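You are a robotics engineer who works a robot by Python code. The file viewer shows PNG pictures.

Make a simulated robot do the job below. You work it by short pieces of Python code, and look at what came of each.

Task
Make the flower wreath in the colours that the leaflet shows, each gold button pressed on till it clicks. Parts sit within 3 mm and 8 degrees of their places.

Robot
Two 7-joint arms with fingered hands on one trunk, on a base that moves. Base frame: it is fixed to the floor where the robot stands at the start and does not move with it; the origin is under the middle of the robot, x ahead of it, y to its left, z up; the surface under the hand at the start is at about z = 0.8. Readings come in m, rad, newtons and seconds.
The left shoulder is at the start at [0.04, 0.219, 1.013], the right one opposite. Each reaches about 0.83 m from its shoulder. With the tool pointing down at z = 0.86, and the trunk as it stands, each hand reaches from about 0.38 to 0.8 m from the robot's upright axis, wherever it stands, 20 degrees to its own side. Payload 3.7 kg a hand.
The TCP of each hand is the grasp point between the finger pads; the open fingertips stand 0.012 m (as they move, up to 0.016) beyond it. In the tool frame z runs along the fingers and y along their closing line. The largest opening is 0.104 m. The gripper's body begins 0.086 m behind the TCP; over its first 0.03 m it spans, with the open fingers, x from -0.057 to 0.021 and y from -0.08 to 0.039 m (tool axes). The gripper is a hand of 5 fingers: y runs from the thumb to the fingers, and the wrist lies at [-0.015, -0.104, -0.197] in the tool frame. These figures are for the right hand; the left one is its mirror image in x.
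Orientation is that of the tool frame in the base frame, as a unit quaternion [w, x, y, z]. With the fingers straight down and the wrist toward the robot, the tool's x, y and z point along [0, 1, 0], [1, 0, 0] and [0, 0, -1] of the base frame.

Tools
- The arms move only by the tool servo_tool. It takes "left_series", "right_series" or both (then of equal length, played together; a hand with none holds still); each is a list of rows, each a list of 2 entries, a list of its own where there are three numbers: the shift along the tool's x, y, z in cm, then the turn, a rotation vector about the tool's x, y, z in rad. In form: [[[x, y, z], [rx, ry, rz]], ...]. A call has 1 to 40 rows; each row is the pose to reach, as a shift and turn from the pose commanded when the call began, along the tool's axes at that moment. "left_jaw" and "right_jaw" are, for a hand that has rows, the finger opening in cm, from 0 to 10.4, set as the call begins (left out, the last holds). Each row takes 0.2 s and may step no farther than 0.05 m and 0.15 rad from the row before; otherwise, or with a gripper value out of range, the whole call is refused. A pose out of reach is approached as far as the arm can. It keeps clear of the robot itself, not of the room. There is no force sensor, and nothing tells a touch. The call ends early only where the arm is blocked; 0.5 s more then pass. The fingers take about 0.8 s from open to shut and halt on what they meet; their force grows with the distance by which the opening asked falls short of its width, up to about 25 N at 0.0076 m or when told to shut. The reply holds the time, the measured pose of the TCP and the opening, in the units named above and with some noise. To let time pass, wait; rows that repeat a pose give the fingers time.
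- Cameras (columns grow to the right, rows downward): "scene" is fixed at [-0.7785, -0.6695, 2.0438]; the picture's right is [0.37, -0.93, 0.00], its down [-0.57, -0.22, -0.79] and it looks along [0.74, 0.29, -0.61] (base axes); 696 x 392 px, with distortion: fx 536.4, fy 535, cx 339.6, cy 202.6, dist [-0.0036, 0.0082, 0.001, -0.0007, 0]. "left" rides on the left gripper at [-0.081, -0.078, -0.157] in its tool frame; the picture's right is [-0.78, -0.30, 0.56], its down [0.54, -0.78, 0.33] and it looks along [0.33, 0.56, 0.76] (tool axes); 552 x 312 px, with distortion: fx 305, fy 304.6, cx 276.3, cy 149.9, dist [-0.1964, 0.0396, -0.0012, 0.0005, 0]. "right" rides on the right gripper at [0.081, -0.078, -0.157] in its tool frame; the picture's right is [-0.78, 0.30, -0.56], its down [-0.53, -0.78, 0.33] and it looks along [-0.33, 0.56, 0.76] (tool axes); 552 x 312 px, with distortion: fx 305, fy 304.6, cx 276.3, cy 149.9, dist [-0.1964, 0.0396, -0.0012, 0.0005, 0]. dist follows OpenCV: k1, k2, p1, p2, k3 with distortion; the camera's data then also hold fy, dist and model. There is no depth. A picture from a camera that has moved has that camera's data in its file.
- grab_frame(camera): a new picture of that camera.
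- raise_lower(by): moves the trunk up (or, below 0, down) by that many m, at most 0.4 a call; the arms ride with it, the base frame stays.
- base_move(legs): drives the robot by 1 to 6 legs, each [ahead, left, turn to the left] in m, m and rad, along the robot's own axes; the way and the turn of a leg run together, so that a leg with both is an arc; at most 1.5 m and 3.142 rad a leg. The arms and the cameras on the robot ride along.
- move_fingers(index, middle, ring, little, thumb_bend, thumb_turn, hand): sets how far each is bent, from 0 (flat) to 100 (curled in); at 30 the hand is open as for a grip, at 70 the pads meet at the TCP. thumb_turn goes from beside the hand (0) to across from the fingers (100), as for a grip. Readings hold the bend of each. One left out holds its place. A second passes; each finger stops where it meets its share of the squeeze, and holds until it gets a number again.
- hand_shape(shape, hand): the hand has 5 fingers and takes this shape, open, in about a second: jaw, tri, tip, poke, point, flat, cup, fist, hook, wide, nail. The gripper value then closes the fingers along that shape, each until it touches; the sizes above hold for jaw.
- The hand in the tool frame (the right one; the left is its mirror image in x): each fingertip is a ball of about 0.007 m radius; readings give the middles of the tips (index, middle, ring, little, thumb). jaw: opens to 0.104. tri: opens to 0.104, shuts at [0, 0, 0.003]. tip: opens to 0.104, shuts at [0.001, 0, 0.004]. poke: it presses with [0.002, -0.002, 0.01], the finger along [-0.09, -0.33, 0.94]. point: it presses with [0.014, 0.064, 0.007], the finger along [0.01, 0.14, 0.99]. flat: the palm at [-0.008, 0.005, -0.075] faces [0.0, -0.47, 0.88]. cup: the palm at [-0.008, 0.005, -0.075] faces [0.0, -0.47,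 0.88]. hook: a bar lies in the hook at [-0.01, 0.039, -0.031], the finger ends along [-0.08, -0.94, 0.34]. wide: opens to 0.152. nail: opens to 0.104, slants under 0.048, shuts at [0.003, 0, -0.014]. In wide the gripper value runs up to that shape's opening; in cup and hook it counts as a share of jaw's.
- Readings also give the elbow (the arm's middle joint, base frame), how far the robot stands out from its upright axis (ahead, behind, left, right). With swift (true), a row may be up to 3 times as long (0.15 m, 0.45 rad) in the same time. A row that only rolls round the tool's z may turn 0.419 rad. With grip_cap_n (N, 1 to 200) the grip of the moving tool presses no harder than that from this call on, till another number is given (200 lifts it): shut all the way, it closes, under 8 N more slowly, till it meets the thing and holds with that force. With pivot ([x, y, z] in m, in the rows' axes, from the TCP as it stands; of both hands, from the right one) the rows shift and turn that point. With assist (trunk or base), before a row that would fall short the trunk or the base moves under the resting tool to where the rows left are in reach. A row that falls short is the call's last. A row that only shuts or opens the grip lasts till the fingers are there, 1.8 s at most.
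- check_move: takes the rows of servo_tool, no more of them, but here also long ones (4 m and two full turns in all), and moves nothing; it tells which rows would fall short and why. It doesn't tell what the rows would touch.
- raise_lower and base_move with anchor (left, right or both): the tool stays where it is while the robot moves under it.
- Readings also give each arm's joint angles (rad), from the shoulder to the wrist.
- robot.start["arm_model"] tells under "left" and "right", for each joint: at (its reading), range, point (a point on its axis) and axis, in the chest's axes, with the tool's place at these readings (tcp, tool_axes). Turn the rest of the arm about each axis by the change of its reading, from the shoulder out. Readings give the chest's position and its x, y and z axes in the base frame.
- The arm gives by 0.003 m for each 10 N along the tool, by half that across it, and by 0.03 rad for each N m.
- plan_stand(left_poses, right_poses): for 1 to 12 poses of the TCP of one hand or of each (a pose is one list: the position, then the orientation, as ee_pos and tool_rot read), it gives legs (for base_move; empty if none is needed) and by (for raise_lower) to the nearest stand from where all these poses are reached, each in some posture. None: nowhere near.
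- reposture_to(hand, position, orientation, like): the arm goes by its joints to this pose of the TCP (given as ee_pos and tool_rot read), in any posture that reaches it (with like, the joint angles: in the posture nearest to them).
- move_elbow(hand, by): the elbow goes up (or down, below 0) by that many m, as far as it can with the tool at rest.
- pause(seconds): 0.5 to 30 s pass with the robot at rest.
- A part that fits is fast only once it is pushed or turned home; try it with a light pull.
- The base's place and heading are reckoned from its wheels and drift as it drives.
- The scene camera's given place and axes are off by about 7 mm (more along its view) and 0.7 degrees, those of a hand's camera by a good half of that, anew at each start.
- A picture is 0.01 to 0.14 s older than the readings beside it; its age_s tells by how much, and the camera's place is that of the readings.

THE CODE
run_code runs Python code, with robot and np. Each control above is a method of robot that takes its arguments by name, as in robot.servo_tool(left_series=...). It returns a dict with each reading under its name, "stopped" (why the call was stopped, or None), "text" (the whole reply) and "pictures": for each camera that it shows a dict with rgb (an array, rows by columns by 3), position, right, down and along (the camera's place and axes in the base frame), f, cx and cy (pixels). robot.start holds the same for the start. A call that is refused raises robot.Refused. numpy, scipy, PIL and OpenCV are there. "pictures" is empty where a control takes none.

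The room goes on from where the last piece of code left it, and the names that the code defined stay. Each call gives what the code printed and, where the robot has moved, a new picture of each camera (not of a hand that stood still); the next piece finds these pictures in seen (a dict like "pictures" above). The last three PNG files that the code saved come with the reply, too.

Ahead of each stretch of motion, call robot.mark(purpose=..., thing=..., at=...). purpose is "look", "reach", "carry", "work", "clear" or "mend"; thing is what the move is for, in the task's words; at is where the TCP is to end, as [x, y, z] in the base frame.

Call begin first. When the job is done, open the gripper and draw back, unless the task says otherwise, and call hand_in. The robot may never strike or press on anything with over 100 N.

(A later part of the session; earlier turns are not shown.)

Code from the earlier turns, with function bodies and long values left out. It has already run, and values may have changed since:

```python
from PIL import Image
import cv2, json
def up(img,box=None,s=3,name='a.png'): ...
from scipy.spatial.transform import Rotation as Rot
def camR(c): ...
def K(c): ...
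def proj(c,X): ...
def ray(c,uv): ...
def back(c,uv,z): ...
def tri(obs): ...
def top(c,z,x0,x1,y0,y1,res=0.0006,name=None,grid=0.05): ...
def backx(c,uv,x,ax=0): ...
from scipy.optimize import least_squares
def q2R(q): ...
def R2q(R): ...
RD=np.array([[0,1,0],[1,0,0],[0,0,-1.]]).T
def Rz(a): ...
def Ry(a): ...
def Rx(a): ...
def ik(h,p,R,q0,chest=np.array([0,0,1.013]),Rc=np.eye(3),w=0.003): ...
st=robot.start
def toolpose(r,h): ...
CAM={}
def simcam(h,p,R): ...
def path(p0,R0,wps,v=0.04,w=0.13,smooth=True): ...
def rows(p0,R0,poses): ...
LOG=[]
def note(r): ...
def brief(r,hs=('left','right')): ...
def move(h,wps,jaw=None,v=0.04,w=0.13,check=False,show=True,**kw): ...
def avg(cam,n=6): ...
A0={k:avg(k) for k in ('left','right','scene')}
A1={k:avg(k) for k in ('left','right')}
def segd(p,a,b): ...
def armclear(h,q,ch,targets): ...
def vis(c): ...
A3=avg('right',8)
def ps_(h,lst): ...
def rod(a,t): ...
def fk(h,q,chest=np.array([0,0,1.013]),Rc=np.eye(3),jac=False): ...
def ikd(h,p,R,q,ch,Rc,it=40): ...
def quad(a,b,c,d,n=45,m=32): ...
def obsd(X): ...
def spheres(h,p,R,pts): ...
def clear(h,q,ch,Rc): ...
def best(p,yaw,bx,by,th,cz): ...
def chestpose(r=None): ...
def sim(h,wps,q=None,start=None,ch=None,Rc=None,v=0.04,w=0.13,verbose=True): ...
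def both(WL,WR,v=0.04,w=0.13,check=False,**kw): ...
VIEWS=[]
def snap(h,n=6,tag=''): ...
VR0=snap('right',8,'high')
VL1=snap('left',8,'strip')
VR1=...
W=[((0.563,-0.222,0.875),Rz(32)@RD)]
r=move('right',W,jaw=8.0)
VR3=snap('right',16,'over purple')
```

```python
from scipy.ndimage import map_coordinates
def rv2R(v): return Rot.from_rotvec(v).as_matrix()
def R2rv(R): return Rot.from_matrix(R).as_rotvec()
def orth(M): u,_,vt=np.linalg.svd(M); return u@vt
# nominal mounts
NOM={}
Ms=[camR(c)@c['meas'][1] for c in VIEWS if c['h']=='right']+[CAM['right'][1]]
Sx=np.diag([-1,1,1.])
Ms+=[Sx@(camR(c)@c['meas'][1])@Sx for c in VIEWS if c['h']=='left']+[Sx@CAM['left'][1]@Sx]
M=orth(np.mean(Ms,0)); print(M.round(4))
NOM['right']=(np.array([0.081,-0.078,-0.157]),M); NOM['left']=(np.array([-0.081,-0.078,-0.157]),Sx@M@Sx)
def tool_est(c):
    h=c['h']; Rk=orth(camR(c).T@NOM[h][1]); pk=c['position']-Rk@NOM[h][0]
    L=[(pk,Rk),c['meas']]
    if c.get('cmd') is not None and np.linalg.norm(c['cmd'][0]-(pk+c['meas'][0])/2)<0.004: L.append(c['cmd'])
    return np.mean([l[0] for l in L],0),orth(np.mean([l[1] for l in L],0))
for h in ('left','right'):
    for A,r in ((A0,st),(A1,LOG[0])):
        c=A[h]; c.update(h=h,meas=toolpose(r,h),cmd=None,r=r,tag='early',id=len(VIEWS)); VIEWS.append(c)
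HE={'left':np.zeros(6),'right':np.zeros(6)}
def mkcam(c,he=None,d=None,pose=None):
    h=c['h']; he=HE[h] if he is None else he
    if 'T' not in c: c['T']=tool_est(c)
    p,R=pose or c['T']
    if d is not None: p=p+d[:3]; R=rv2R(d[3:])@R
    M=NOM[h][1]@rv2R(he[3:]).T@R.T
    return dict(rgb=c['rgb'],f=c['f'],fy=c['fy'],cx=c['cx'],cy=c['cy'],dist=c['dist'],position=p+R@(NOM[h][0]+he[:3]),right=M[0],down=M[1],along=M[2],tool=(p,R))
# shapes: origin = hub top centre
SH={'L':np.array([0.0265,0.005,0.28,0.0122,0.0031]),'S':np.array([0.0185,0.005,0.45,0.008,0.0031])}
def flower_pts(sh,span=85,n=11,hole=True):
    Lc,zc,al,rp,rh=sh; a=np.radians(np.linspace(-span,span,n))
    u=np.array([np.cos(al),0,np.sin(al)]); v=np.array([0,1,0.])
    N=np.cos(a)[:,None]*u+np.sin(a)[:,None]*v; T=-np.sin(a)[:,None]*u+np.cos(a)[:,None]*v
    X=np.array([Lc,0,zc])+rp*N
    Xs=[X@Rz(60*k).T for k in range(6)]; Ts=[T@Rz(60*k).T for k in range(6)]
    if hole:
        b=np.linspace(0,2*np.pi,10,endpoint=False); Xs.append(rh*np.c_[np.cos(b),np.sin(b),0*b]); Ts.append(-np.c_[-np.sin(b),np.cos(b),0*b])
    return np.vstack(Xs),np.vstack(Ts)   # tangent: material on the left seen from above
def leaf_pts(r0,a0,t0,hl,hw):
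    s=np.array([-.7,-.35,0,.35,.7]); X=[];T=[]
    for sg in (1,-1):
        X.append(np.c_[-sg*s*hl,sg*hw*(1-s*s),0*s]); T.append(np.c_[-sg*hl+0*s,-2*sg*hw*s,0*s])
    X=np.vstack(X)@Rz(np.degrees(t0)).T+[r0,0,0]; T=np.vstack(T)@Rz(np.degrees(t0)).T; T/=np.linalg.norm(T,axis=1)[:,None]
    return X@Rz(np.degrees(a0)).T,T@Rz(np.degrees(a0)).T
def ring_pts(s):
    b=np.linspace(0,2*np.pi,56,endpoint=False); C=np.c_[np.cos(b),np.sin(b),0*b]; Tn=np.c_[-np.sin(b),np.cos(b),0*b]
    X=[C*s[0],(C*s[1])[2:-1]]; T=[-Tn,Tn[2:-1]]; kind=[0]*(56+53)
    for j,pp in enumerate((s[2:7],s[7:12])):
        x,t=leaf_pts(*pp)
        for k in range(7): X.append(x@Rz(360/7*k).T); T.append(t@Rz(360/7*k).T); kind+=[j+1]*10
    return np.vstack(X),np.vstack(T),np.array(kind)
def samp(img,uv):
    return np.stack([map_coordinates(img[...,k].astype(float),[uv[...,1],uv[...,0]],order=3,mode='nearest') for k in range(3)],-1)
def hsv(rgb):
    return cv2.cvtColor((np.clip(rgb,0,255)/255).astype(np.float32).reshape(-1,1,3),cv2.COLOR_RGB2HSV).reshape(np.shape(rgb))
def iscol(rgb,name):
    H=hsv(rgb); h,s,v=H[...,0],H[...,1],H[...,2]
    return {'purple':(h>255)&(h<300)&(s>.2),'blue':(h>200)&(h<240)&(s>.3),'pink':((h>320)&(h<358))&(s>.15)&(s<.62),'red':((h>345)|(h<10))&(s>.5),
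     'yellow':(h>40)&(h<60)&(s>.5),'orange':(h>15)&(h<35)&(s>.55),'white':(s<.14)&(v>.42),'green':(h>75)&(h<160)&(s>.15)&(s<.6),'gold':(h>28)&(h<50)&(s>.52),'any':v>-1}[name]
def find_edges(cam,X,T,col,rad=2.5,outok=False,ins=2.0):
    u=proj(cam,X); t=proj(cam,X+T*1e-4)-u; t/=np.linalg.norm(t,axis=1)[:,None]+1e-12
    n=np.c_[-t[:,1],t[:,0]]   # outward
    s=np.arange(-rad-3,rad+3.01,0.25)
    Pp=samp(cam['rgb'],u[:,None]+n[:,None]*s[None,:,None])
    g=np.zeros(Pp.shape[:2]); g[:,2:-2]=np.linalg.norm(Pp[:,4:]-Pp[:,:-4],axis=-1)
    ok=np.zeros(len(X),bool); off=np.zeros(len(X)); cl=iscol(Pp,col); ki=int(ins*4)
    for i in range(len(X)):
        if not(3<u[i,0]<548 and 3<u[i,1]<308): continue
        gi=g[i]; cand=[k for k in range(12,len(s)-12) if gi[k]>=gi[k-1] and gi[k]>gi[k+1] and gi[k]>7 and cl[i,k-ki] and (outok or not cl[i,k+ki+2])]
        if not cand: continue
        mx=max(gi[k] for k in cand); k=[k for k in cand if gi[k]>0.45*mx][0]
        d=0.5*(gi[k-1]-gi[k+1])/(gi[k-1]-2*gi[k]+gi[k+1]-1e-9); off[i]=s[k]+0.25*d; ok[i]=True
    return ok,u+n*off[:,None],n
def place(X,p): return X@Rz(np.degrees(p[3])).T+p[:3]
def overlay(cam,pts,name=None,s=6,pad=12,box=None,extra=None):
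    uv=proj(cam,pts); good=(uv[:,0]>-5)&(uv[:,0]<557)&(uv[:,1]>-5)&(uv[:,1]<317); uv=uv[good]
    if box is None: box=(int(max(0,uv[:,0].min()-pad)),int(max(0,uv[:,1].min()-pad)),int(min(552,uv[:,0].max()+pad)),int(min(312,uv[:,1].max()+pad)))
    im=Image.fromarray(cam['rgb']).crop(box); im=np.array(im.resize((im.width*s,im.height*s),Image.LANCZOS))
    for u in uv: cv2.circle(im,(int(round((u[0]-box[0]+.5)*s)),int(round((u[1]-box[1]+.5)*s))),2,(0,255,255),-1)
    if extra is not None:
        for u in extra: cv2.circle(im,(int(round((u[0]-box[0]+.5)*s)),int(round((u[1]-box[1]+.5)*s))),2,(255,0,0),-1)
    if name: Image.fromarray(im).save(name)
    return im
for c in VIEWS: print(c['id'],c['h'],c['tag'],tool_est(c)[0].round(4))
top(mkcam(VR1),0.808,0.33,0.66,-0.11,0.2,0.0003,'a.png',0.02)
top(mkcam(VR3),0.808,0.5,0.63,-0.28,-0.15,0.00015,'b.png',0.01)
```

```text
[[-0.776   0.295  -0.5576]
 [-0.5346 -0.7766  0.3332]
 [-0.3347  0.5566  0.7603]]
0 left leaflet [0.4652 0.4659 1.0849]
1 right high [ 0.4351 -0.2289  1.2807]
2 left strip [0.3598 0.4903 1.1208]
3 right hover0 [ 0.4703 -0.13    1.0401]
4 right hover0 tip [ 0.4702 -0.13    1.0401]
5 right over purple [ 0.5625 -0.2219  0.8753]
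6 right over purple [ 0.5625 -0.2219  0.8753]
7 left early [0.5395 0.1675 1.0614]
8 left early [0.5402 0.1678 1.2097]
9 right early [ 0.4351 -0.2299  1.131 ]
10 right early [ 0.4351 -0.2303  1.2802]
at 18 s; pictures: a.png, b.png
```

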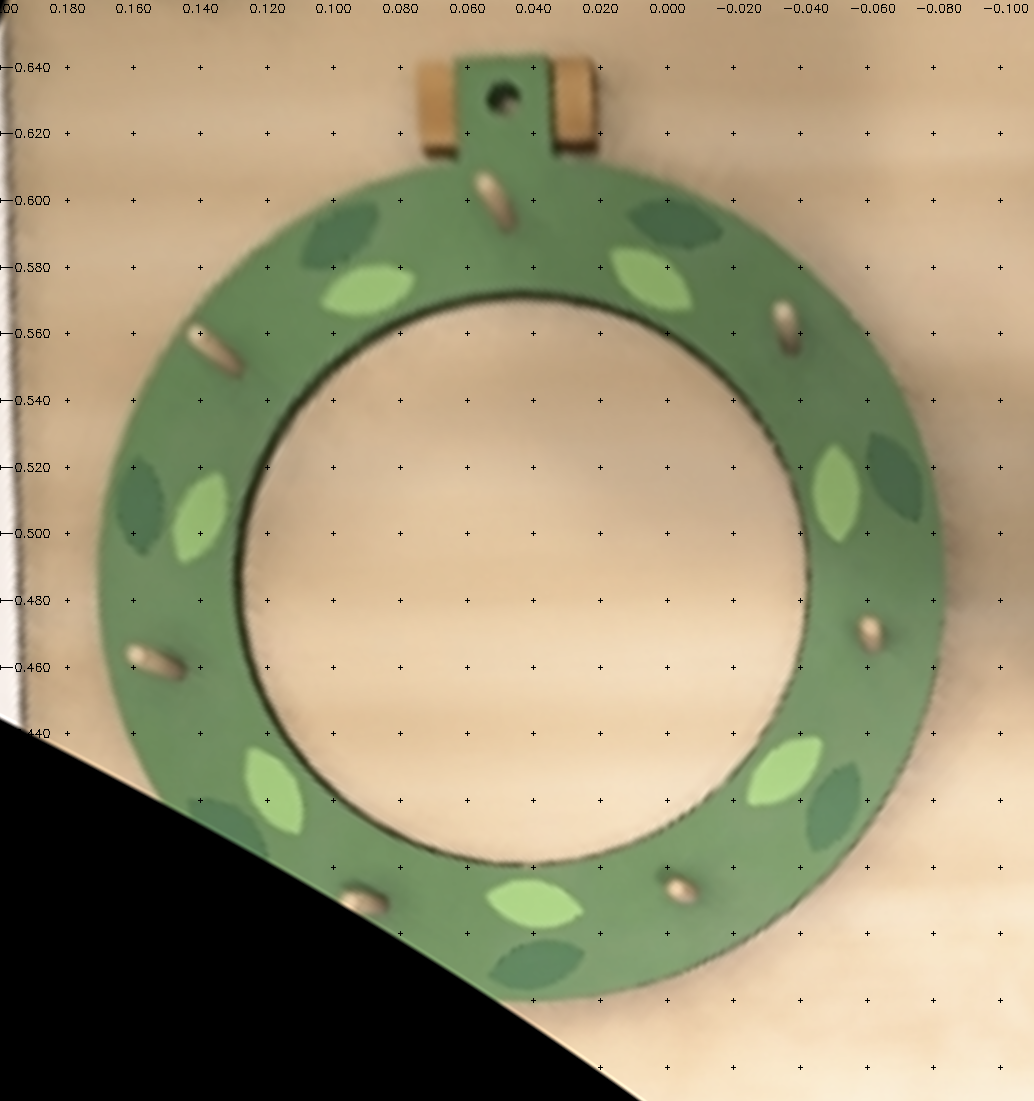

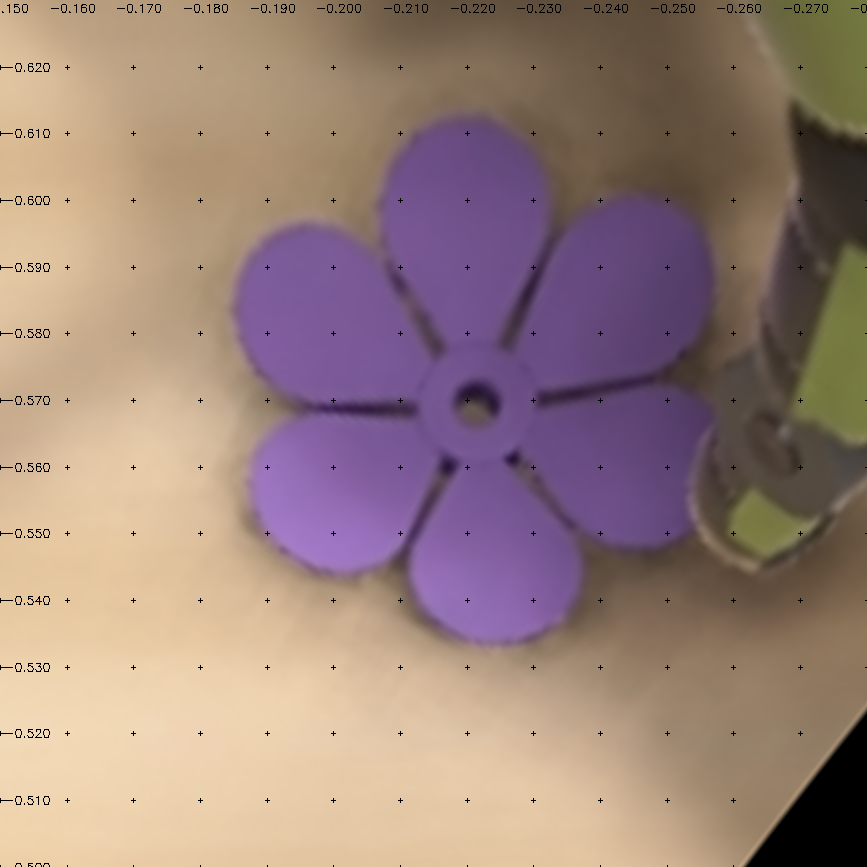

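```python
RS=np.array([0.086,0.127, 0.0975,np.radians(25.7),np.radians(80),0.0145,0.007, 0.1155,np.radians(25.7),np.radians(101),0.0145,0.007])
OBJ={'ring':['R','green',[0.4865,0.0435,0.808,np.radians(2.2)]],
 'purple':['L','purple',[0.5697,-0.2215,0.808,np.radians(3.5)]],'blueB':['L','blue',[0.698,-0.208,0.808,np.radians(-10)]],'blueA':['L','blue',[0.74,0.012,0.808,np.radians(10)]],
 'pinkA':['L','pink',[0.83,-0.357,0.808,np.radians(-3)]],'pinkB':['L','pink',[0.408,-0.39,0.808,np.radians(25)]],'yelL':['L','yellow',[0.84,0.428,0.808,np.radians(30)]],
 'yelS':['S','yellow',[0.749,-0.10,0.808,0]],'whA':['S','white',[0.69,0.14,0.808,np.radians(-3)]],'redA':['S','red',[0.826,0.177,0.808,np.radians(28)]],
 'redB':['S','red',[0.55,0.467,0.808,np.radians(-15)]],'org':['S','orange',[0.631,0.492,0.808,np.radians(20)]],'whB':['S','white',[0.453,0.485,0.808,np.radians(8)]]}
for o in OBJ.values(): o[2]=np.array(o[2],float)
def model(kind,sh=None,rs=None):
    if kind=='R': return ring_pts(RS if rs is None else rs)[:2]
    return flower_pts((sh or SH)[kind])
def edges_obj(cam,kind,col,p,rad=2.5):
    X,T=model(kind); Xw=place(X,p); Tw=T@Rz(np.degrees(p[3])).T
    if kind=='R':
        kd=ring_pts(RS)[2]; ok,e,n=find_edges(cam,Xw,Tw,'green',rad); o2,e2,n2=find_edges(cam,Xw,Tw,'green',rad,True)
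        ok=np.where(kd>0,o2&iscol(samp(cam['rgb'],e2+2*n2),'green'),ok); e=np.where((kd>0)[:,None],e2,e)
        return ok,e,n
    return find_edges(cam,Xw,Tw,col,rad,ins=1.5)
def coarse(cam,kind,col,p,rng=0.008,step=0.001,angs=(0,)):
    X,T=model(kind); N=np.cross(T,[0,0,1.]); 
    if kind=='R': k=ring_pts(RS)[2]==0; X,N=X[k],N[k]
    else: X,N=X[:66],N[:66]
    m=cv2.GaussianBlur(iscol(cam['rgb'].astype(float),col).astype(np.float32),(0,0),0.8)
    d=np.arange(-rng,rng+1e-6,step); D=np.array([(a,b,0) for a in d for b in d]); bst=(-9,p)
    for an in angs:
        pp=p+[0,0,0,np.radians(an)]; sc=0
        for sg in (-1,1):
            uv=proj(cam,place(X+sg*N*0.002,pp)[None]+D[:,None]); sc=sc-sg*map_coordinates(m,[uv[...,1],uv[...,0]],order=1,cval=0).mean(1)
        i=sc.argmax()
        if sc[i]>bst[0]: bst=(sc[i],pp+np.r_[D[i],0])
    return bst
def track(cam,kind,col,p,rng=0.008,angs=(0,),freez=False):
    sc,p=coarse(cam,kind,col,p,rng,angs=angs) if rng else (1,p.copy())
    X,_=model(kind)
    for rad in (3,2,1.5):
        ok,e,n=edges_obj(cam,kind,col,p,rad)
        if ok.sum()<14: return None
        p0=p.copy()
        f=lambda x:np.r_[((proj(cam,place(X[ok],p0+x))-e[ok])*n[ok]).sum(1),x[2]*(10 if freez else 1e5)]
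        s=least_squares(f,np.zeros(4),loss='soft_l1',f_scale=0.3,x_scale=[1e-3,1e-3,1e-3,.03]); p=p0+s.x
    return dict(p=p,ok=ok,e=e,n=n,rms=np.sqrt(np.mean(s.fun[:-1]**2)),sc=sc)
MEAS={}
def collect(ids,names=None,angs=(0,),rng=0.008,verbose=True,minsc=0.3):
    for i in ids:
        cam=mkcam(VIEWS[i],d=VIEWS[i].get('d'))
        for nm in names or OBJ:
            kind,col,p=OBJ[nm]
            uv=proj(cam,place(model(kind)[0],p)); dirn=(p[:3]-cam['position']); 
            if ((uv[:,0]>3)&(uv[:,0]<548)&(uv[:,1]>3)&(uv[:,1]<308)).mean()<(0.1 if kind=='R' else 0.6) or dirn@cam['along']/np.linalg.norm(dirn)<0.6: continue
            t=track(cam,kind,col,p,rng,angs if kind!='R' else (0,))
            if t and t['sc']>(0.08 if kind=='R' else minsc) and t['rms']<0.9 and t['ok'].sum()>=25:
                MEAS[i,nm]=t
                if verbose: print(i,nm,t['p'][:2].round(4),round(np.degrees(t['p'][3]),1),t['ok'].sum(),round(t['rms'],2),round(t['sc'],2))
            else: MEAS.pop((i,nm),None)
collect([0,1,2,3,4,6,7,8,9,10],angs=range(-24,25,6))
```

```text
0 redB [0.5479 0.4664] -21.8 44 0.27 0.53
1 ring [0.4847 0.0434] 2.4 138 0.47 0.43
1 purple [ 0.5667 -0.2221] 4.6 66 0.28 0.58
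1 blueB [ 0.6966 -0.2084] -13.7 66 0.16 0.48
1 blueA [0.7405 0.0102] 11.8 66 0.26 0.49
1 pinkA [ 0.8297 -0.3585] -3.5 66 0.3 0.37
1 pinkB [ 0.4088 -0.3894] 19.1 55 0.3 0.59
1 yelS [ 0.75   -0.1023] -0.2 64 0.18 0.51
1 whA [0.6921 0.1365] -9.3 69 0.15 0.55
1 redA [0.8269 0.1733] 33.5 62 0.54 0.41
2 yelL [0.8368 0.4285] 28.5 59 0.2 0.42
2 redB [0.5476 0.4663] -22.2 63 0.39 0.65
2 org [0.6294 0.4913] 19.0 64 0.21 0.6
2 whB [0.4515 0.4843] 13.9 66 0.36 0.77
3 ring [0.4866 0.0438] 2.3 226 0.5 0.78
3 purple [ 0.5675 -0.2222] 4.8 45 0.36 0.53
3 blueB [ 0.6978 -0.2079] -13.6 65 0.28 0.59
3 blueA [0.7415 0.0107] 12.0 66 0.23 0.59
3 yelS [ 0.7511 -0.102 ] 0.2 53 0.3 0.53
3 whA [0.6934 0.1373] -9.7 71 0.21 0.65
4 ring [0.4868 0.0437] 2.2 228 0.48 0.78
4 purple [ 0.5677 -0.2222] 5.0 46 0.39 0.54
4 blueB [ 0.6979 -0.208 ] -13.8 45 0.34 0.41
4 blueA [0.7416 0.0106] 12.1 66 0.24 0.58
4 yelS [ 0.7511 -0.1017] 0.1 64 0.22 0.59
4 whA [0.6935 0.1372] -9.6 69 0.21 0.65
6 purple [ 0.569  -0.2214] 4.9 67 0.37 0.9
6 yelS [ 0.7528 -0.1005] -0.2 63 0.32 0.65
7 ring [0.4767 0.0403] 2.5 96 0.7 0.27
7 blueA [0.7369 0.0083] 12.1 66 0.35 0.75
7 yelS [ 0.747  -0.1074] -0.2 64 0.39 0.62
7 whA [0.6866 0.1377] -9.6 68 0.52 0.76
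7 redA [0.8241 0.1757] 30.7 60 0.26 0.6
8 ring [0.4732 0.0416] 2.2 156 0.74 0.22
8 blueB [ 0.69   -0.2122] -13.7 40 0.15 0.43
8 blueA [0.7334 0.0102] 12.1 66 0.13 0.6
8 yelL [0.8301 0.4355] 29.1 60 0.18 0.3
8 yelS [ 0.7436 -0.1045] -0.2 64 0.14 0.63
8 whA [0.6839 0.1381] -8.9 66 0.26 0.7
8 redA [0.8195 0.1753] 31.9 66 0.21 0.47
9 ring [0.4868 0.0435] 2.3 135 0.4 0.45
9 purple [ 0.5679 -0.2229] 4.9 66 0.39 0.71
9 blueB [ 0.6985 -0.2091] -13.6 66 0.27 0.56
9 blueA [0.7425 0.0101] 12.2 66 0.19 0.58
9 pinkA [ 0.8311 -0.3596] -3.7 45 0.31 0.3
9 yelS [ 0.752  -0.1026] -0.0 64 0.17 0.59
9 whA [0.6939 0.1367] -9.8 40 0.2 0.4
10 ring [0.4841 0.0434] 2.5 134 0.49 0.44
10 purple [ 0.566  -0.2219] 4.6 66 0.35 0.59
10 blueB [ 0.6963 -0.2083] -13.5 66 0.17 0.48
10 blueA [0.74   0.0104] 12.1 66 0.23 0.47
10 pinkA [ 0.829  -0.3582] -3.6 66 0.22 0.37
10 pinkB [ 0.4082 -0.3897] 19.3 54 0.33 0.6
10 yelS [ 0.7495 -0.1018] -0.6 65 0.41 0.55
10 whA [0.6915 0.1369] -9.6 71 0.14 0.52
10 redA [0.8255 0.1732] 31.6 60 0.51 0.41
at 18 s; pictures: none, as the robot has not moved
```

```python
from scipy.sparse import lil_matrix
ZH={'L':0.808,'S':0.808}
FING=[]   # (view id, tip in tool frame, pixel)
def BA(verbose=True,freeshape=True):
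    global RS
    ids=sorted({k[0] for k in MEAS}); names=sorted({k[1] for k in MEAS})
    x0=[];idx={}
    def add(k,v): v=np.atleast_1d(v); idx[k]=slice(len(x0),len(x0)+len(v)); x0.extend(v)
    for h in HE: add(h,HE[h])
    add('RS',RS); add('L',SH['L']); add('S',SH['S']); add('zL',ZH['L']); add('zS',ZH['S'])
    for n in names: add(n,OBJ[n][2])
    for i in ids: add(i,VIEWS[i].get('d',np.zeros(6)))
    x0=np.array(x0); keys=list(MEAS)
    def pose(x,n):
        p=x[idx[n]].copy()
        if OBJ[n][0]!='R' and len(OBJ[n])<4: p[2]=x[idx['z'+OBJ[n][0]]][0]
        return p
    def blocks(x):
        Ms={'R':ring_pts(x[idx['RS']])[0],'L':flower_pts(x[idx['L']])[0],'S':flower_pts(x[idx['S']])[0]}
        cams={i:mkcam(VIEWS[i],x[idx[VIEWS[i]['h']]],x[idx[i]]) for i in ids}; out=[]
        for i,n in keys:
            t=MEAS[i,n]; ok=t['ok']; r=((proj(cams[i],place(Ms[OBJ[n][0]][ok],pose(x,n)))-t['e'][ok])*t['n'][ok]).sum(1)
            r=r/np.sqrt(np.sqrt(1+(r/0.4)**2))
            out.append((r/0.8,[VIEWS[i]['h'],i,n]+(['RS'] if OBJ[n][0]=='R' else [OBJ[n][0],'z'+OBJ[n][0]])))
        for i in ids: out.append((x[idx[i]]/np.r_[[0.0006]*3,[0.0015]*3],[i]))
        for h in HE: out.append((x[idx[h]]/np.r_[[0.003]*3,[0.006]*3],[h]))
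        for i,tp,uv in FING:
            c=mkcam(VIEWS[i],x[idx[VIEWS[i]['h']]]); p,R=c['tool']; out.append(((proj(c,p+R@tp)-uv)/1.5,[VIEWS[i]['h']]))
        out.append(((x-x0)*1.0,None))
        return out
    B=blocks(x0); m=sum(len(b[0]) for b in B); S=lil_matrix((m,len(x0)),dtype=int); k=0
    for r,dep in B:
        if dep is None: S[k:k+len(r),:]=np.eye(len(x0))
        else:
            for d in dep: S[k:k+len(r),idx[d]]=1
        k+=len(r)
    from scipy.optimize._numdiff import approx_derivative,group_columns
    S=S.tocsr(); gr=group_columns(S); fun=lambda x:np.concatenate([b[0] for b in blocks(x)]); x=x0.copy()
    for it in range(8):
        r=fun(x); J=approx_derivative(fun,x,method='2-point',abs_step=1e-7,sparsity=(S,gr)).toarray()
        Hh=J.T@J; dx=-np.linalg.solve(Hh,J.T@r); x=x+dx
        if np.abs(dx).max()<2e-5: break
    sd=np.sqrt(np.diag(np.linalg.inv(Hh)))
    for h in HE: HE[h]=x[idx[h]]
    RS=x[idx['RS']]; 
    for k in 'LS': SH[k]=x[idx[k]]; ZH[k]=x[idx['z'+k]][0]
    for n in names: OBJ[n][2]=pose(x,n)
    for i in ids: VIEWS[i]['d']=x[idx[i]]
    if verbose:
        np.set_printoptions(suppress=True,linewidth=200)
        for h in HE: print(h,(HE[h]*1000).round(1),'+-',(sd[idx[h]]*1000).round(1))
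        print('RS',RS.round(4)); print('SH',SH['L'].round(4),SH['S'].round(4),ZH,sd[idx['zL']].round(4))
        for n in names: print(n,OBJ[n][2][:3].round(4),round(np.degrees(OBJ[n][2][3]),1))
        print('rms',np.sqrt(np.mean(fun(x)**2))*0.8,'view d',np.std([x[idx[i]] for i in ids],0).round(4))
BA(False); collect([0,1,2,3,4,6,7,8,9,10],rng=0.002,verbose=False,minsc=0.2); BA()
ims=[]
for c in (VIEWS[3],VIEWS[4],VR3):
    cam=mkcam(c); p,R=cam['tool']; tips=np.array(c['r']['right_fingertips'])
    b=np.linspace(0,2*np.pi,16,endpoint=False); 
    pts=np.vstack([p+R@t+0.007*(np.cos(b)[:,None]*cam['right']+np.sin(b)[:,None]*cam['down']) for t in tips[[0,4]]])
    ims.append(overlay(cam,pts,box=(220,100,330,312),s=5))
Image.fromarray(np.hstack(ims)).save('a.png')
overlay(mkcam(VR3,d=VR3['d']),place(model('L')[0],OBJ['purple'][2]),'b.png',8)
```

```text
left [-1.6  4.   4.1 -4.1 -0.2 -0.9] +- [1.6 1.5 2.  2.8 2.4 3. ]
right [ 3.4 -5.3 -6.  -1.8 -5.4 -1.2] +- [1.4 1.3 2.  1.7 1.5 2.9]
RS [0.0937 0.1435 0.0956 0.3328 1.3613 0.015  0.0069 0.1135 0.3327 1.7765 0.0158 0.007 ]
SH [0.0257 0.0044 0.2324 0.0122 0.0034] [0.0185 0.0042 0.4278 0.0078 0.0027] {'L': np.float64(0.8186799353103759), 'S': np.float64(0.8190095435331052)} [0.0024]
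blueA [0.7338 0.01   0.8187] 12.2
blueB [ 0.6913 -0.2074  0.8187] -13.5
org [0.6249 0.4869 0.819 ] 18.8
pinkA [ 0.8244 -0.357   0.8187] -3.4
pinkB [ 0.4048 -0.3884  0.8187] 19.2
purple [ 0.5617 -0.2213  0.8187] 4.9
redA [0.8179 0.1716 0.819 ] 31.8
redB [0.5449 0.4624 0.819 ] -21.9
whA [0.6849 0.1349 0.819 ] -9.3
whB [0.4515 0.4797 0.819 ] 13.9
yelL [0.8281 0.4259 0.8187] 28.9
yelS [ 0.7435 -0.1018  0.819 ] 0.0
rms 0.19790690753077375 view d [0.0002 0.0001 0.0002 0.0003 0.0004 0.0002]
at 18 s; pictures: a.png, b.png
```

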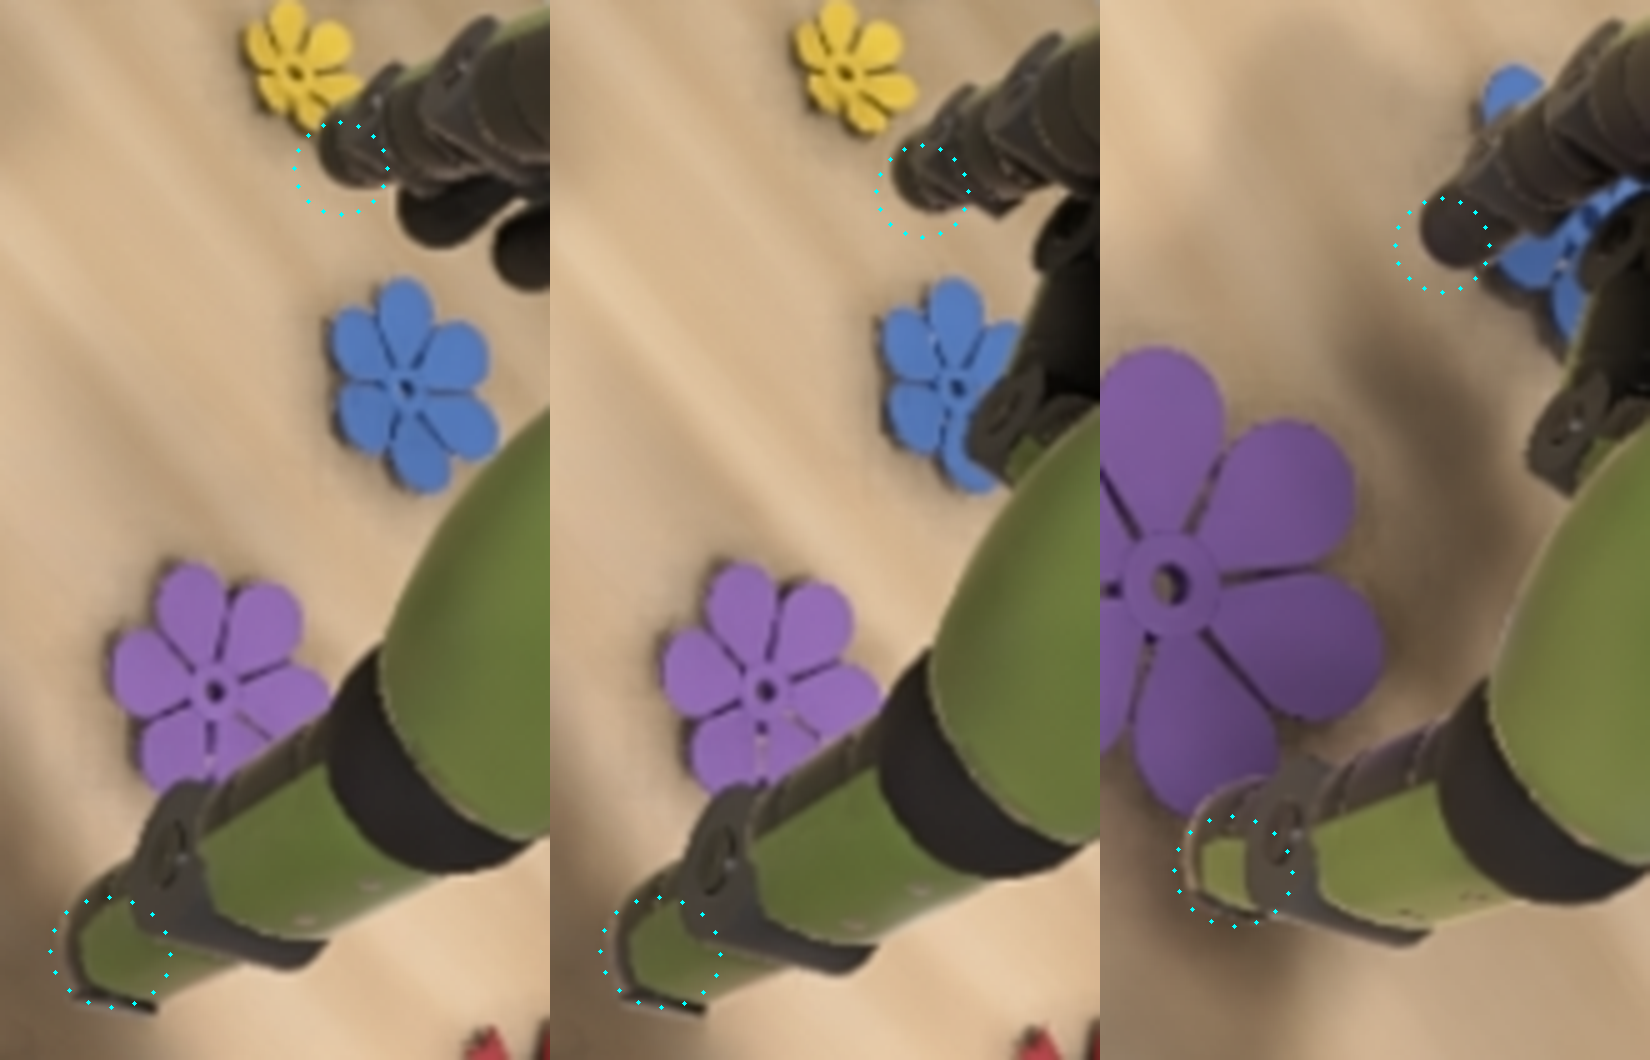

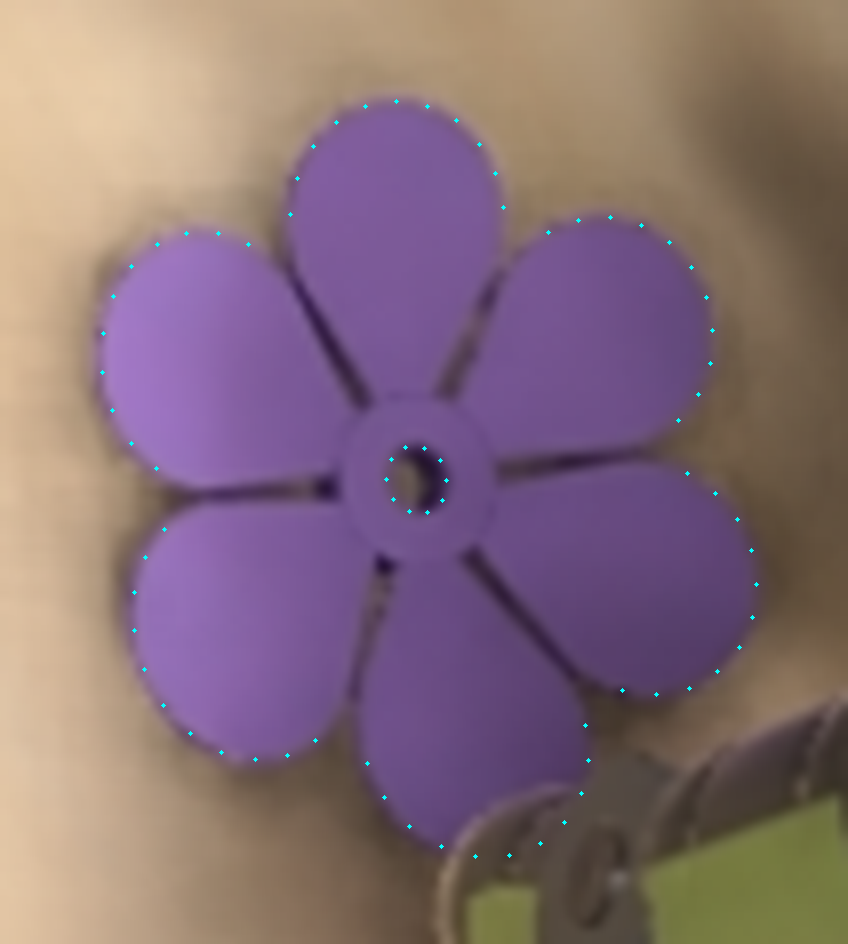

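```python
RS=np.array([0.0835,0.124, 0.095,np.radians(360/14),np.radians(79),0.014,0.0068, 0.113,np.radians(360/14),np.radians(101),0.014,0.0068])
_rp=ring_pts
def ring_pts(s):
    s=np.array(s); s[3]=s[8]=np.pi/7; return _rp(s)
OBJ['ring'][2]=np.array([0.482,0.043,0.8195,np.radians(2.3)])
collect([1,3,4,6,7,8,9,10],['ring'],rng=0.004); BA(False); collect([1,3,4,6,7,8,9,10],['ring'],rng=0); BA()
HE1={k:v.copy() for k,v in HE.items()}
def tipsheet(views,he=None,rad=0.007):
    ims=[]
    for c in views:
        h=c['h']; cam=mkcam(c,he); p,R=cam['tool']; tips=np.array(c['r'][h+'_fingertips'])
        b=np.linspace(0,2*np.pi,16,endpoint=False); 
        pts=np.vstack([p+R@t+rad*(np.cos(b)[:,None]*cam['right']+np.sin(b)[:,None]*cam['down']) for t in tips[[0,1,2,4]]])
        ims.append(overlay(cam,pts,box=(222,100,342,312) if h=='right' else (210,100,330,312),s=4))
    return np.hstack(ims)
Image.fromarray(np.vstack([tipsheet([VIEWS[3],VR3,VIEWS[2]]),tipsheet([VIEWS[3],VR3,VIEWS[2]],np.zeros(6))])).save('a.png')
overlay(mkcam(VR3,d=VR3['d']),place(model('R')[0],OBJ['ring'][2]),'b.png',8)
```

```text
1 ring [0.4797 0.0405] 2.3 139 0.64 0.43
7 ring [0.4801 0.0406] 2.5 110 0.76 0.44
8 ring [0.4791 0.0407] 2.2 157 0.62 0.49
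9 ring [0.4806 0.0407] 2.4 136 0.59 0.44
10 ring [0.4795 0.0403] 2.4 139 0.63 0.43
1 ring [0.4785 0.0401] 2.4 140 0.4 1
3 ring [0.4788 0.0402] 2.4 226 0.49 1
4 ring [0.4788 0.0402] 2.4 227 0.5 1
7 ring [0.4785 0.0401] 2.5 111 0.45 1
8 ring [0.4785 0.0402] 2.5 157 0.17 1
9 ring [0.4786 0.0402] 2.4 135 0.45 1
10 ring [0.4784 0.04  ] 2.5 136 0.39 1
left [-1.6  4.6  3.8 -2.1 -0.1 -0.7] +- [1.4 1.3 2.  2.1 2.1 2.9]
right [ 3.6 -5.8 -5.7 -1.9 -5.6 -0.9] +- [1.3 1.2 1.9 1.5 1.3 2.8]
RS [0.0835 0.1244 0.0956 0.4488 1.3612 0.0151 0.007  0.1135 0.4488 1.7733 0.0159 0.007 ]
SH [0.0258 0.0044 0.2326 0.0122 0.0034] [0.0185 0.0043 0.4285 0.0078 0.0027] {'L': np.float64(0.8182901318654261), 'S': np.float64(0.818534097464026)} [0.0024]
blueA [0.7336 0.0099 0.8183] 12.2
blueB [ 0.691  -0.2076  0.8183] -13.5
org [0.6249 0.4869 0.8185] 18.8
pinkA [ 0.8241 -0.3572  0.8183] -3.4
pinkB [ 0.4044 -0.3884  0.8183] 19.1
purple [ 0.5613 -0.2215  0.8183] 4.9
redA [0.8177 0.1715 0.8185] 31.7
redB [0.545  0.4624 0.8185] -21.9
ring [0.4785 0.0404 0.8227] 2.4
whA [0.6848 0.135  0.8185] -9.3
whB [0.4516 0.4798 0.8185] 13.9
yelL [0.8278 0.4259 0.8183] 28.8
yelS [ 0.7433 -0.1019  0.8185] -0.0
rms 0.21995488470551147 view d [0.0002 0.0002 0.0002 0.0003 0.0004 0.0001]
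at 18 s; pictures: a.png, b.png
```

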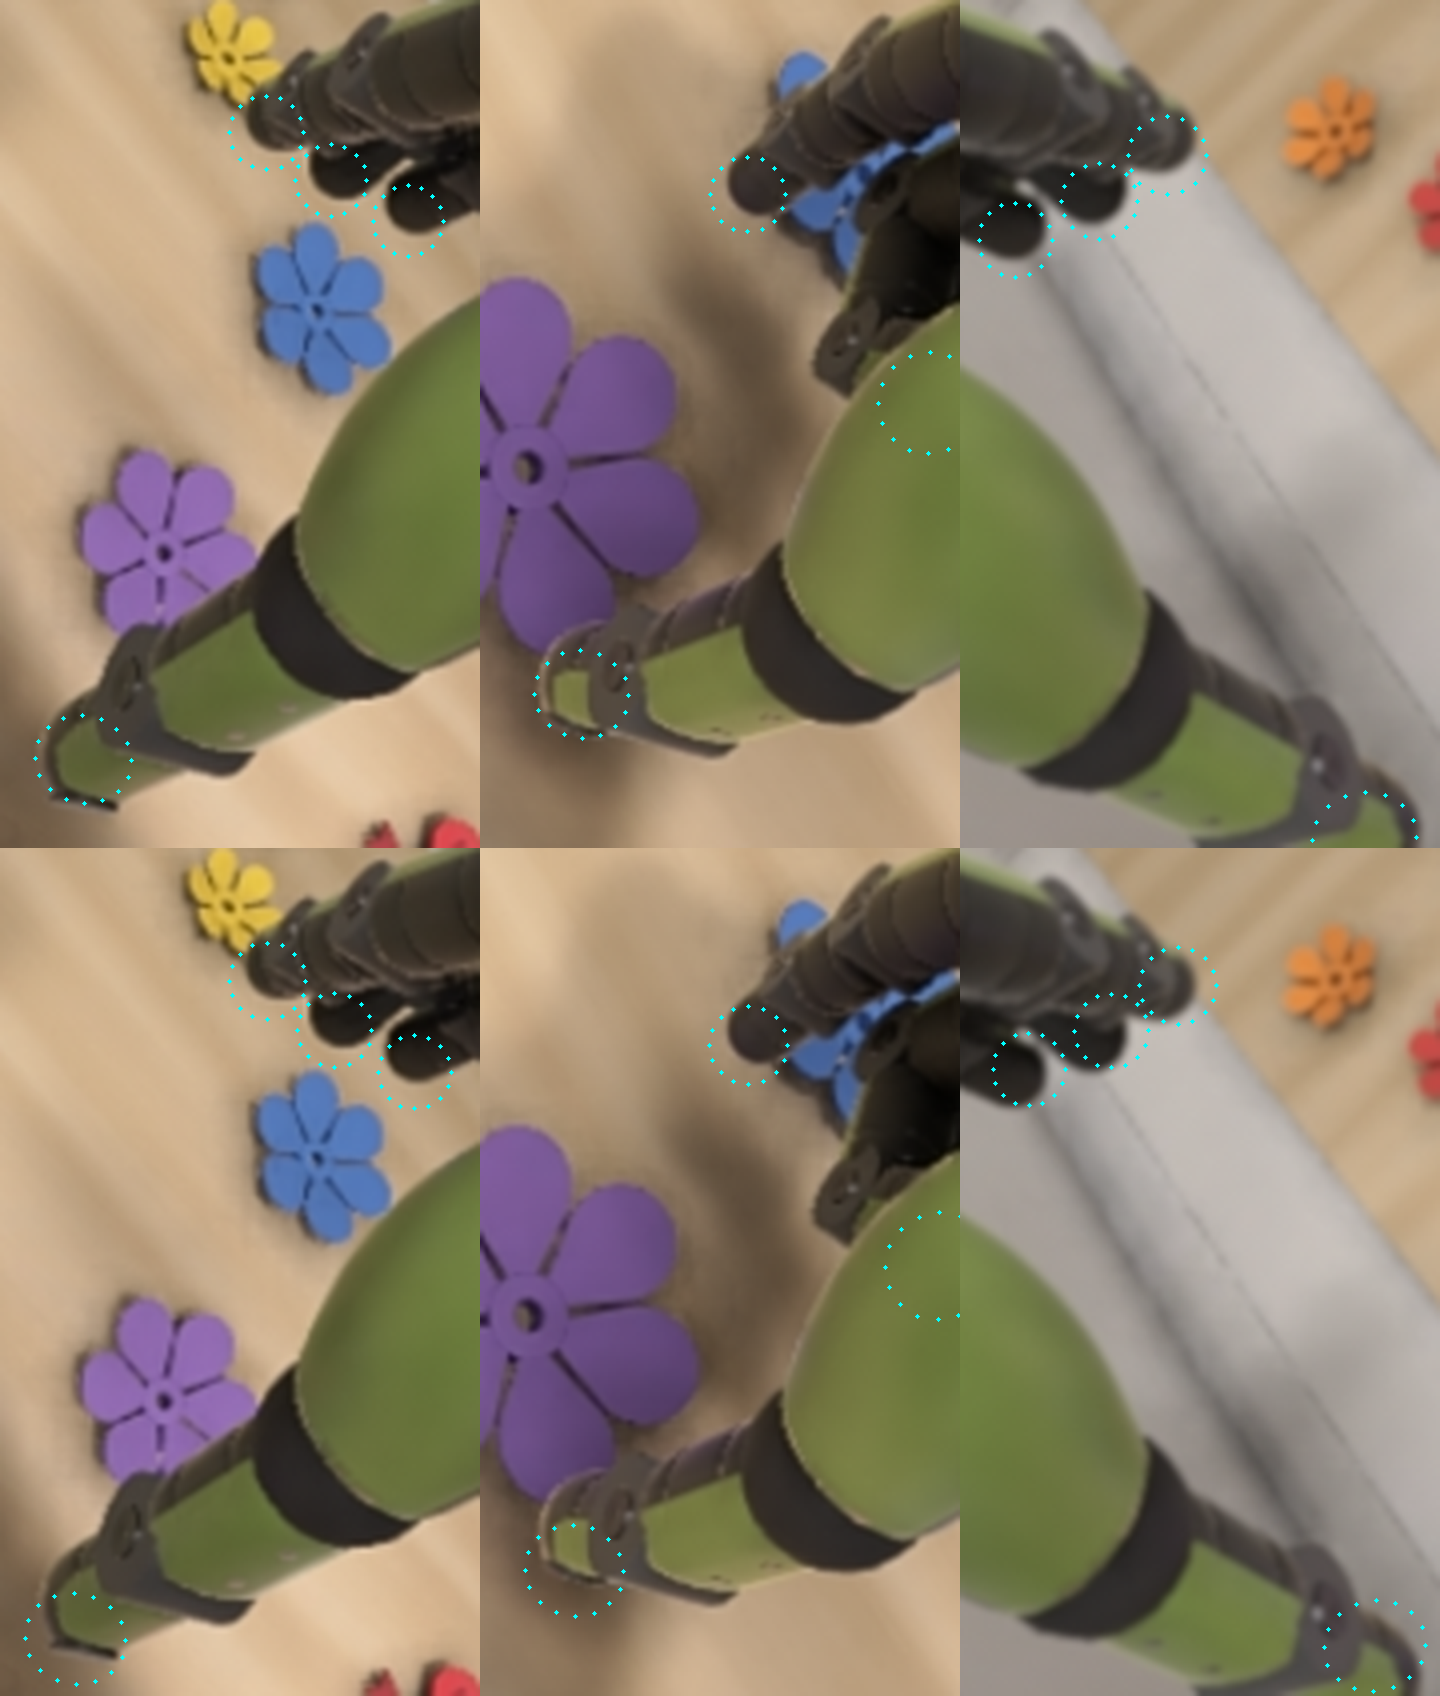

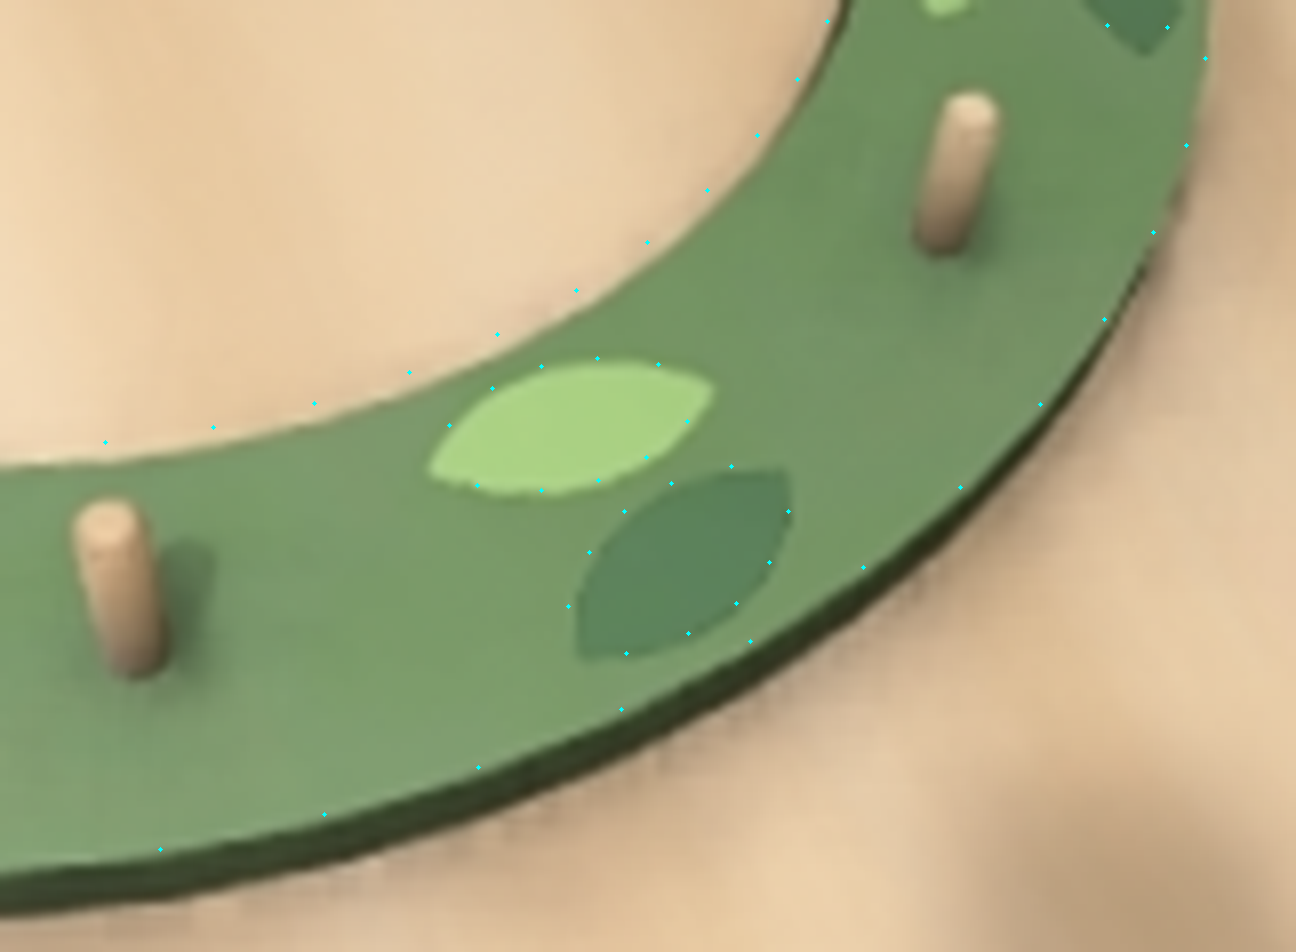

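```python
def edges_obj(cam,kind,col,p,rad=2.5):
    X,T=model(kind); Xw=place(X,p); Tw=T@Rz(np.degrees(p[3])).T
    if kind=='R':
        kd=ring_pts(RS)[2]; ok,e,n=find_edges(cam,Xw,Tw,'green',rad); o2,e2,n2=find_edges(cam,Xw,Tw,'green',rad,True)
        Nw=np.cross(Tw,[0,0,1.]); v=cam['position']-Xw; v/=np.linalg.norm(v,axis=1)[:,None]
        ok&=(Nw*v).sum(1)<0.03
        ok&=iscol(samp(cam['rgb'],e+3*n),'any')&(lambda H:(H[:,0]>15)&(H[:,0]<45)&(H[:,1]<0.48)&(H[:,2]>0.3))(hsv(samp(cam['rgb'],e+2.5*n)))
        ok=np.where(kd>0,o2&iscol(samp(cam['rgb'],e2+2*n2),'green'),ok); e=np.where((kd>0)[:,None],e2,e)
        return ok,e,n
    return find_edges(cam,Xw,Tw,col,rad,ins=1.5)
OBJ['ring'][2]=np.array([0.480,0.041,0.8195,np.radians(2.3)])
RS[:2]=[0.0850,0.1250]
def ringcollect(ids,rng=0.003):
    for i in ids:
        t=track(mkcam(VIEWS[i],d=VIEWS[i].get('d')),'R','green',OBJ['ring'][2],rng)
        if t and t['rms']<1 and t['ok'].sum()>=20: MEAS[i,'ring']=t; print(i,t['p'].round(4),t['ok'].sum(),round(t['rms'],2))
        else: MEAS.pop((i,'ring'),None)
ringcollect([1,3,4,6,7,8,9,10],0.003); BA(False); ringcollect([1,3,4,6,7,8,9,10],0); BA()
PEG=dict(R=0.105,h=0.02,r=0.00275)
def pegxy(k,p=None,R=None):
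    p=OBJ['ring'][2] if p is None else p; a=p[3]+2*np.pi*k/7; R=R or PEG['R']
    return np.array([p[0]+R*np.cos(a),p[1]+R*np.sin(a),p[2]])
def peg_sil(cam,B,h,r,z0=0.003):
    v=B[:2]-cam['position'][:2]; a=np.arctan2(v[1],v[0]); X=[];T=[]
    for sg in (1,-1):
        for z in np.linspace(z0,h-0.003,5):
            X.append(B+[r*np.cos(a+sg*np.pi/2),r*np.sin(a+sg*np.pi/2),z]); T.append([0,0,-sg*1.])
    for b in np.linspace(-1,1,5):
        X.append(B+[(r-0.0005)*np.cos(a+b),(r-0.0005)*np.sin(a+b),h]); T.append([-np.sin(a+b),np.cos(a+b),0])
    for b in np.linspace(-.8,.8,3)+np.pi:
        X.append(B+[r*np.cos(a+b),r*np.sin(a+b),0]); T.append([-np.sin(a+b),np.cos(a+b),0])
    return np.array(X),np.array(T)
cam=mkcam(VR3,d=VR3['d']); overlay(cam,np.vstack([place(model('R')[0],OBJ['ring'][2])]+[peg_sil(cam,pegxy(k),PEG['h'],PEG['r'])[0] for k in range(7)]),'a.png',9)
cam=mkcam(VIEWS[3],d=VIEWS[3]['d']); overlay(cam,np.vstack([place(model('R')[0],OBJ['ring'][2])]+[peg_sil(cam,pegxy(k),PEG['h'],PEG['r'])[0] for k in range(7)]),'b.png',7)
```

```text
1 [0.4796 0.0413 0.8195 0.0393] 103 0.39
3 [0.4793 0.0413 0.8195 0.0419] 180 0.57
4 [0.4794 0.0413 0.8195 0.0419] 182 0.55
6 [0.4797 0.0419 0.8195 0.043 ] 35 0.44
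7 [0.4793 0.0405 0.8195 0.0431] 79 0.31
8 [0.4788 0.0404 0.8195 0.0408] 105 0.38
9 [0.4797 0.0413 0.8195 0.0418] 106 0.4
10 [0.4796 0.0412 0.8195 0.0406] 103 0.4
1 [0.4791 0.0408 0.8223 0.0405] 104 0.18
3 [0.4792 0.0408 0.8223 0.0416] 179 0.19
4 [0.4792 0.0408 0.8223 0.0415] 181 0.17
6 [0.4793 0.0407 0.8223 0.0415] 35 0.58
7 [0.4791 0.0407 0.8223 0.0423] 79 0.13
8 [0.4791 0.0408 0.8223 0.0419] 107 0.14
9 [0.4791 0.0408 0.8223 0.0419] 107 0.16
10 [0.4791 0.0407 0.8223 0.0418] 102 0.16
left [-0.8  4.6  3.9 -3.5 -1.1 -0.3] +- [1.4 1.3 2.  2.2 2.1 2.9]
right [ 3.3 -5.6 -6.4 -2.  -5.1 -1.3] +- [1.3 1.2 1.9 1.5 1.2 2.8]
RS [0.0838 0.1246 0.0958 0.4488 1.3609 0.0151 0.007  0.1137 0.4488 1.776  0.0159 0.0071]
SH [0.0258 0.0045 0.2329 0.0122 0.0034] [0.0185 0.0043 0.4287 0.0078 0.0027] {'L': np.float64(0.8185355692998334), 'S': np.float64(0.819025511146446)} [0.0024]
blueA [0.7342 0.0101 0.8185] 12.2
blueB [ 0.6916 -0.2075  0.8185] -13.5
org [0.6253 0.487  0.819 ] 18.8
pinkA [ 0.8248 -0.3572  0.8185] -3.4
pinkB [ 0.4048 -0.3886  0.8185] 19.2
purple [ 0.5618 -0.2215  0.8185] 4.9
redA [0.8183 0.1718 0.819 ] 31.8
redB [0.5454 0.4625 0.819 ] -21.9
ring [0.4791 0.0408 0.8222] 2.4
whA [0.6852 0.1352 0.819 ] -9.3
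whB [0.452  0.4799 0.819 ] 13.9
yelL [0.8285 0.4259 0.8185] 28.8
yelS [ 0.7439 -0.1017  0.819 ] 0.0
rms 0.19150825891088782 view d [0.0002 0.0002 0.0002 0.0003 0.0004 0.0001]
at 18 s; pictures: a.png, b.png
```

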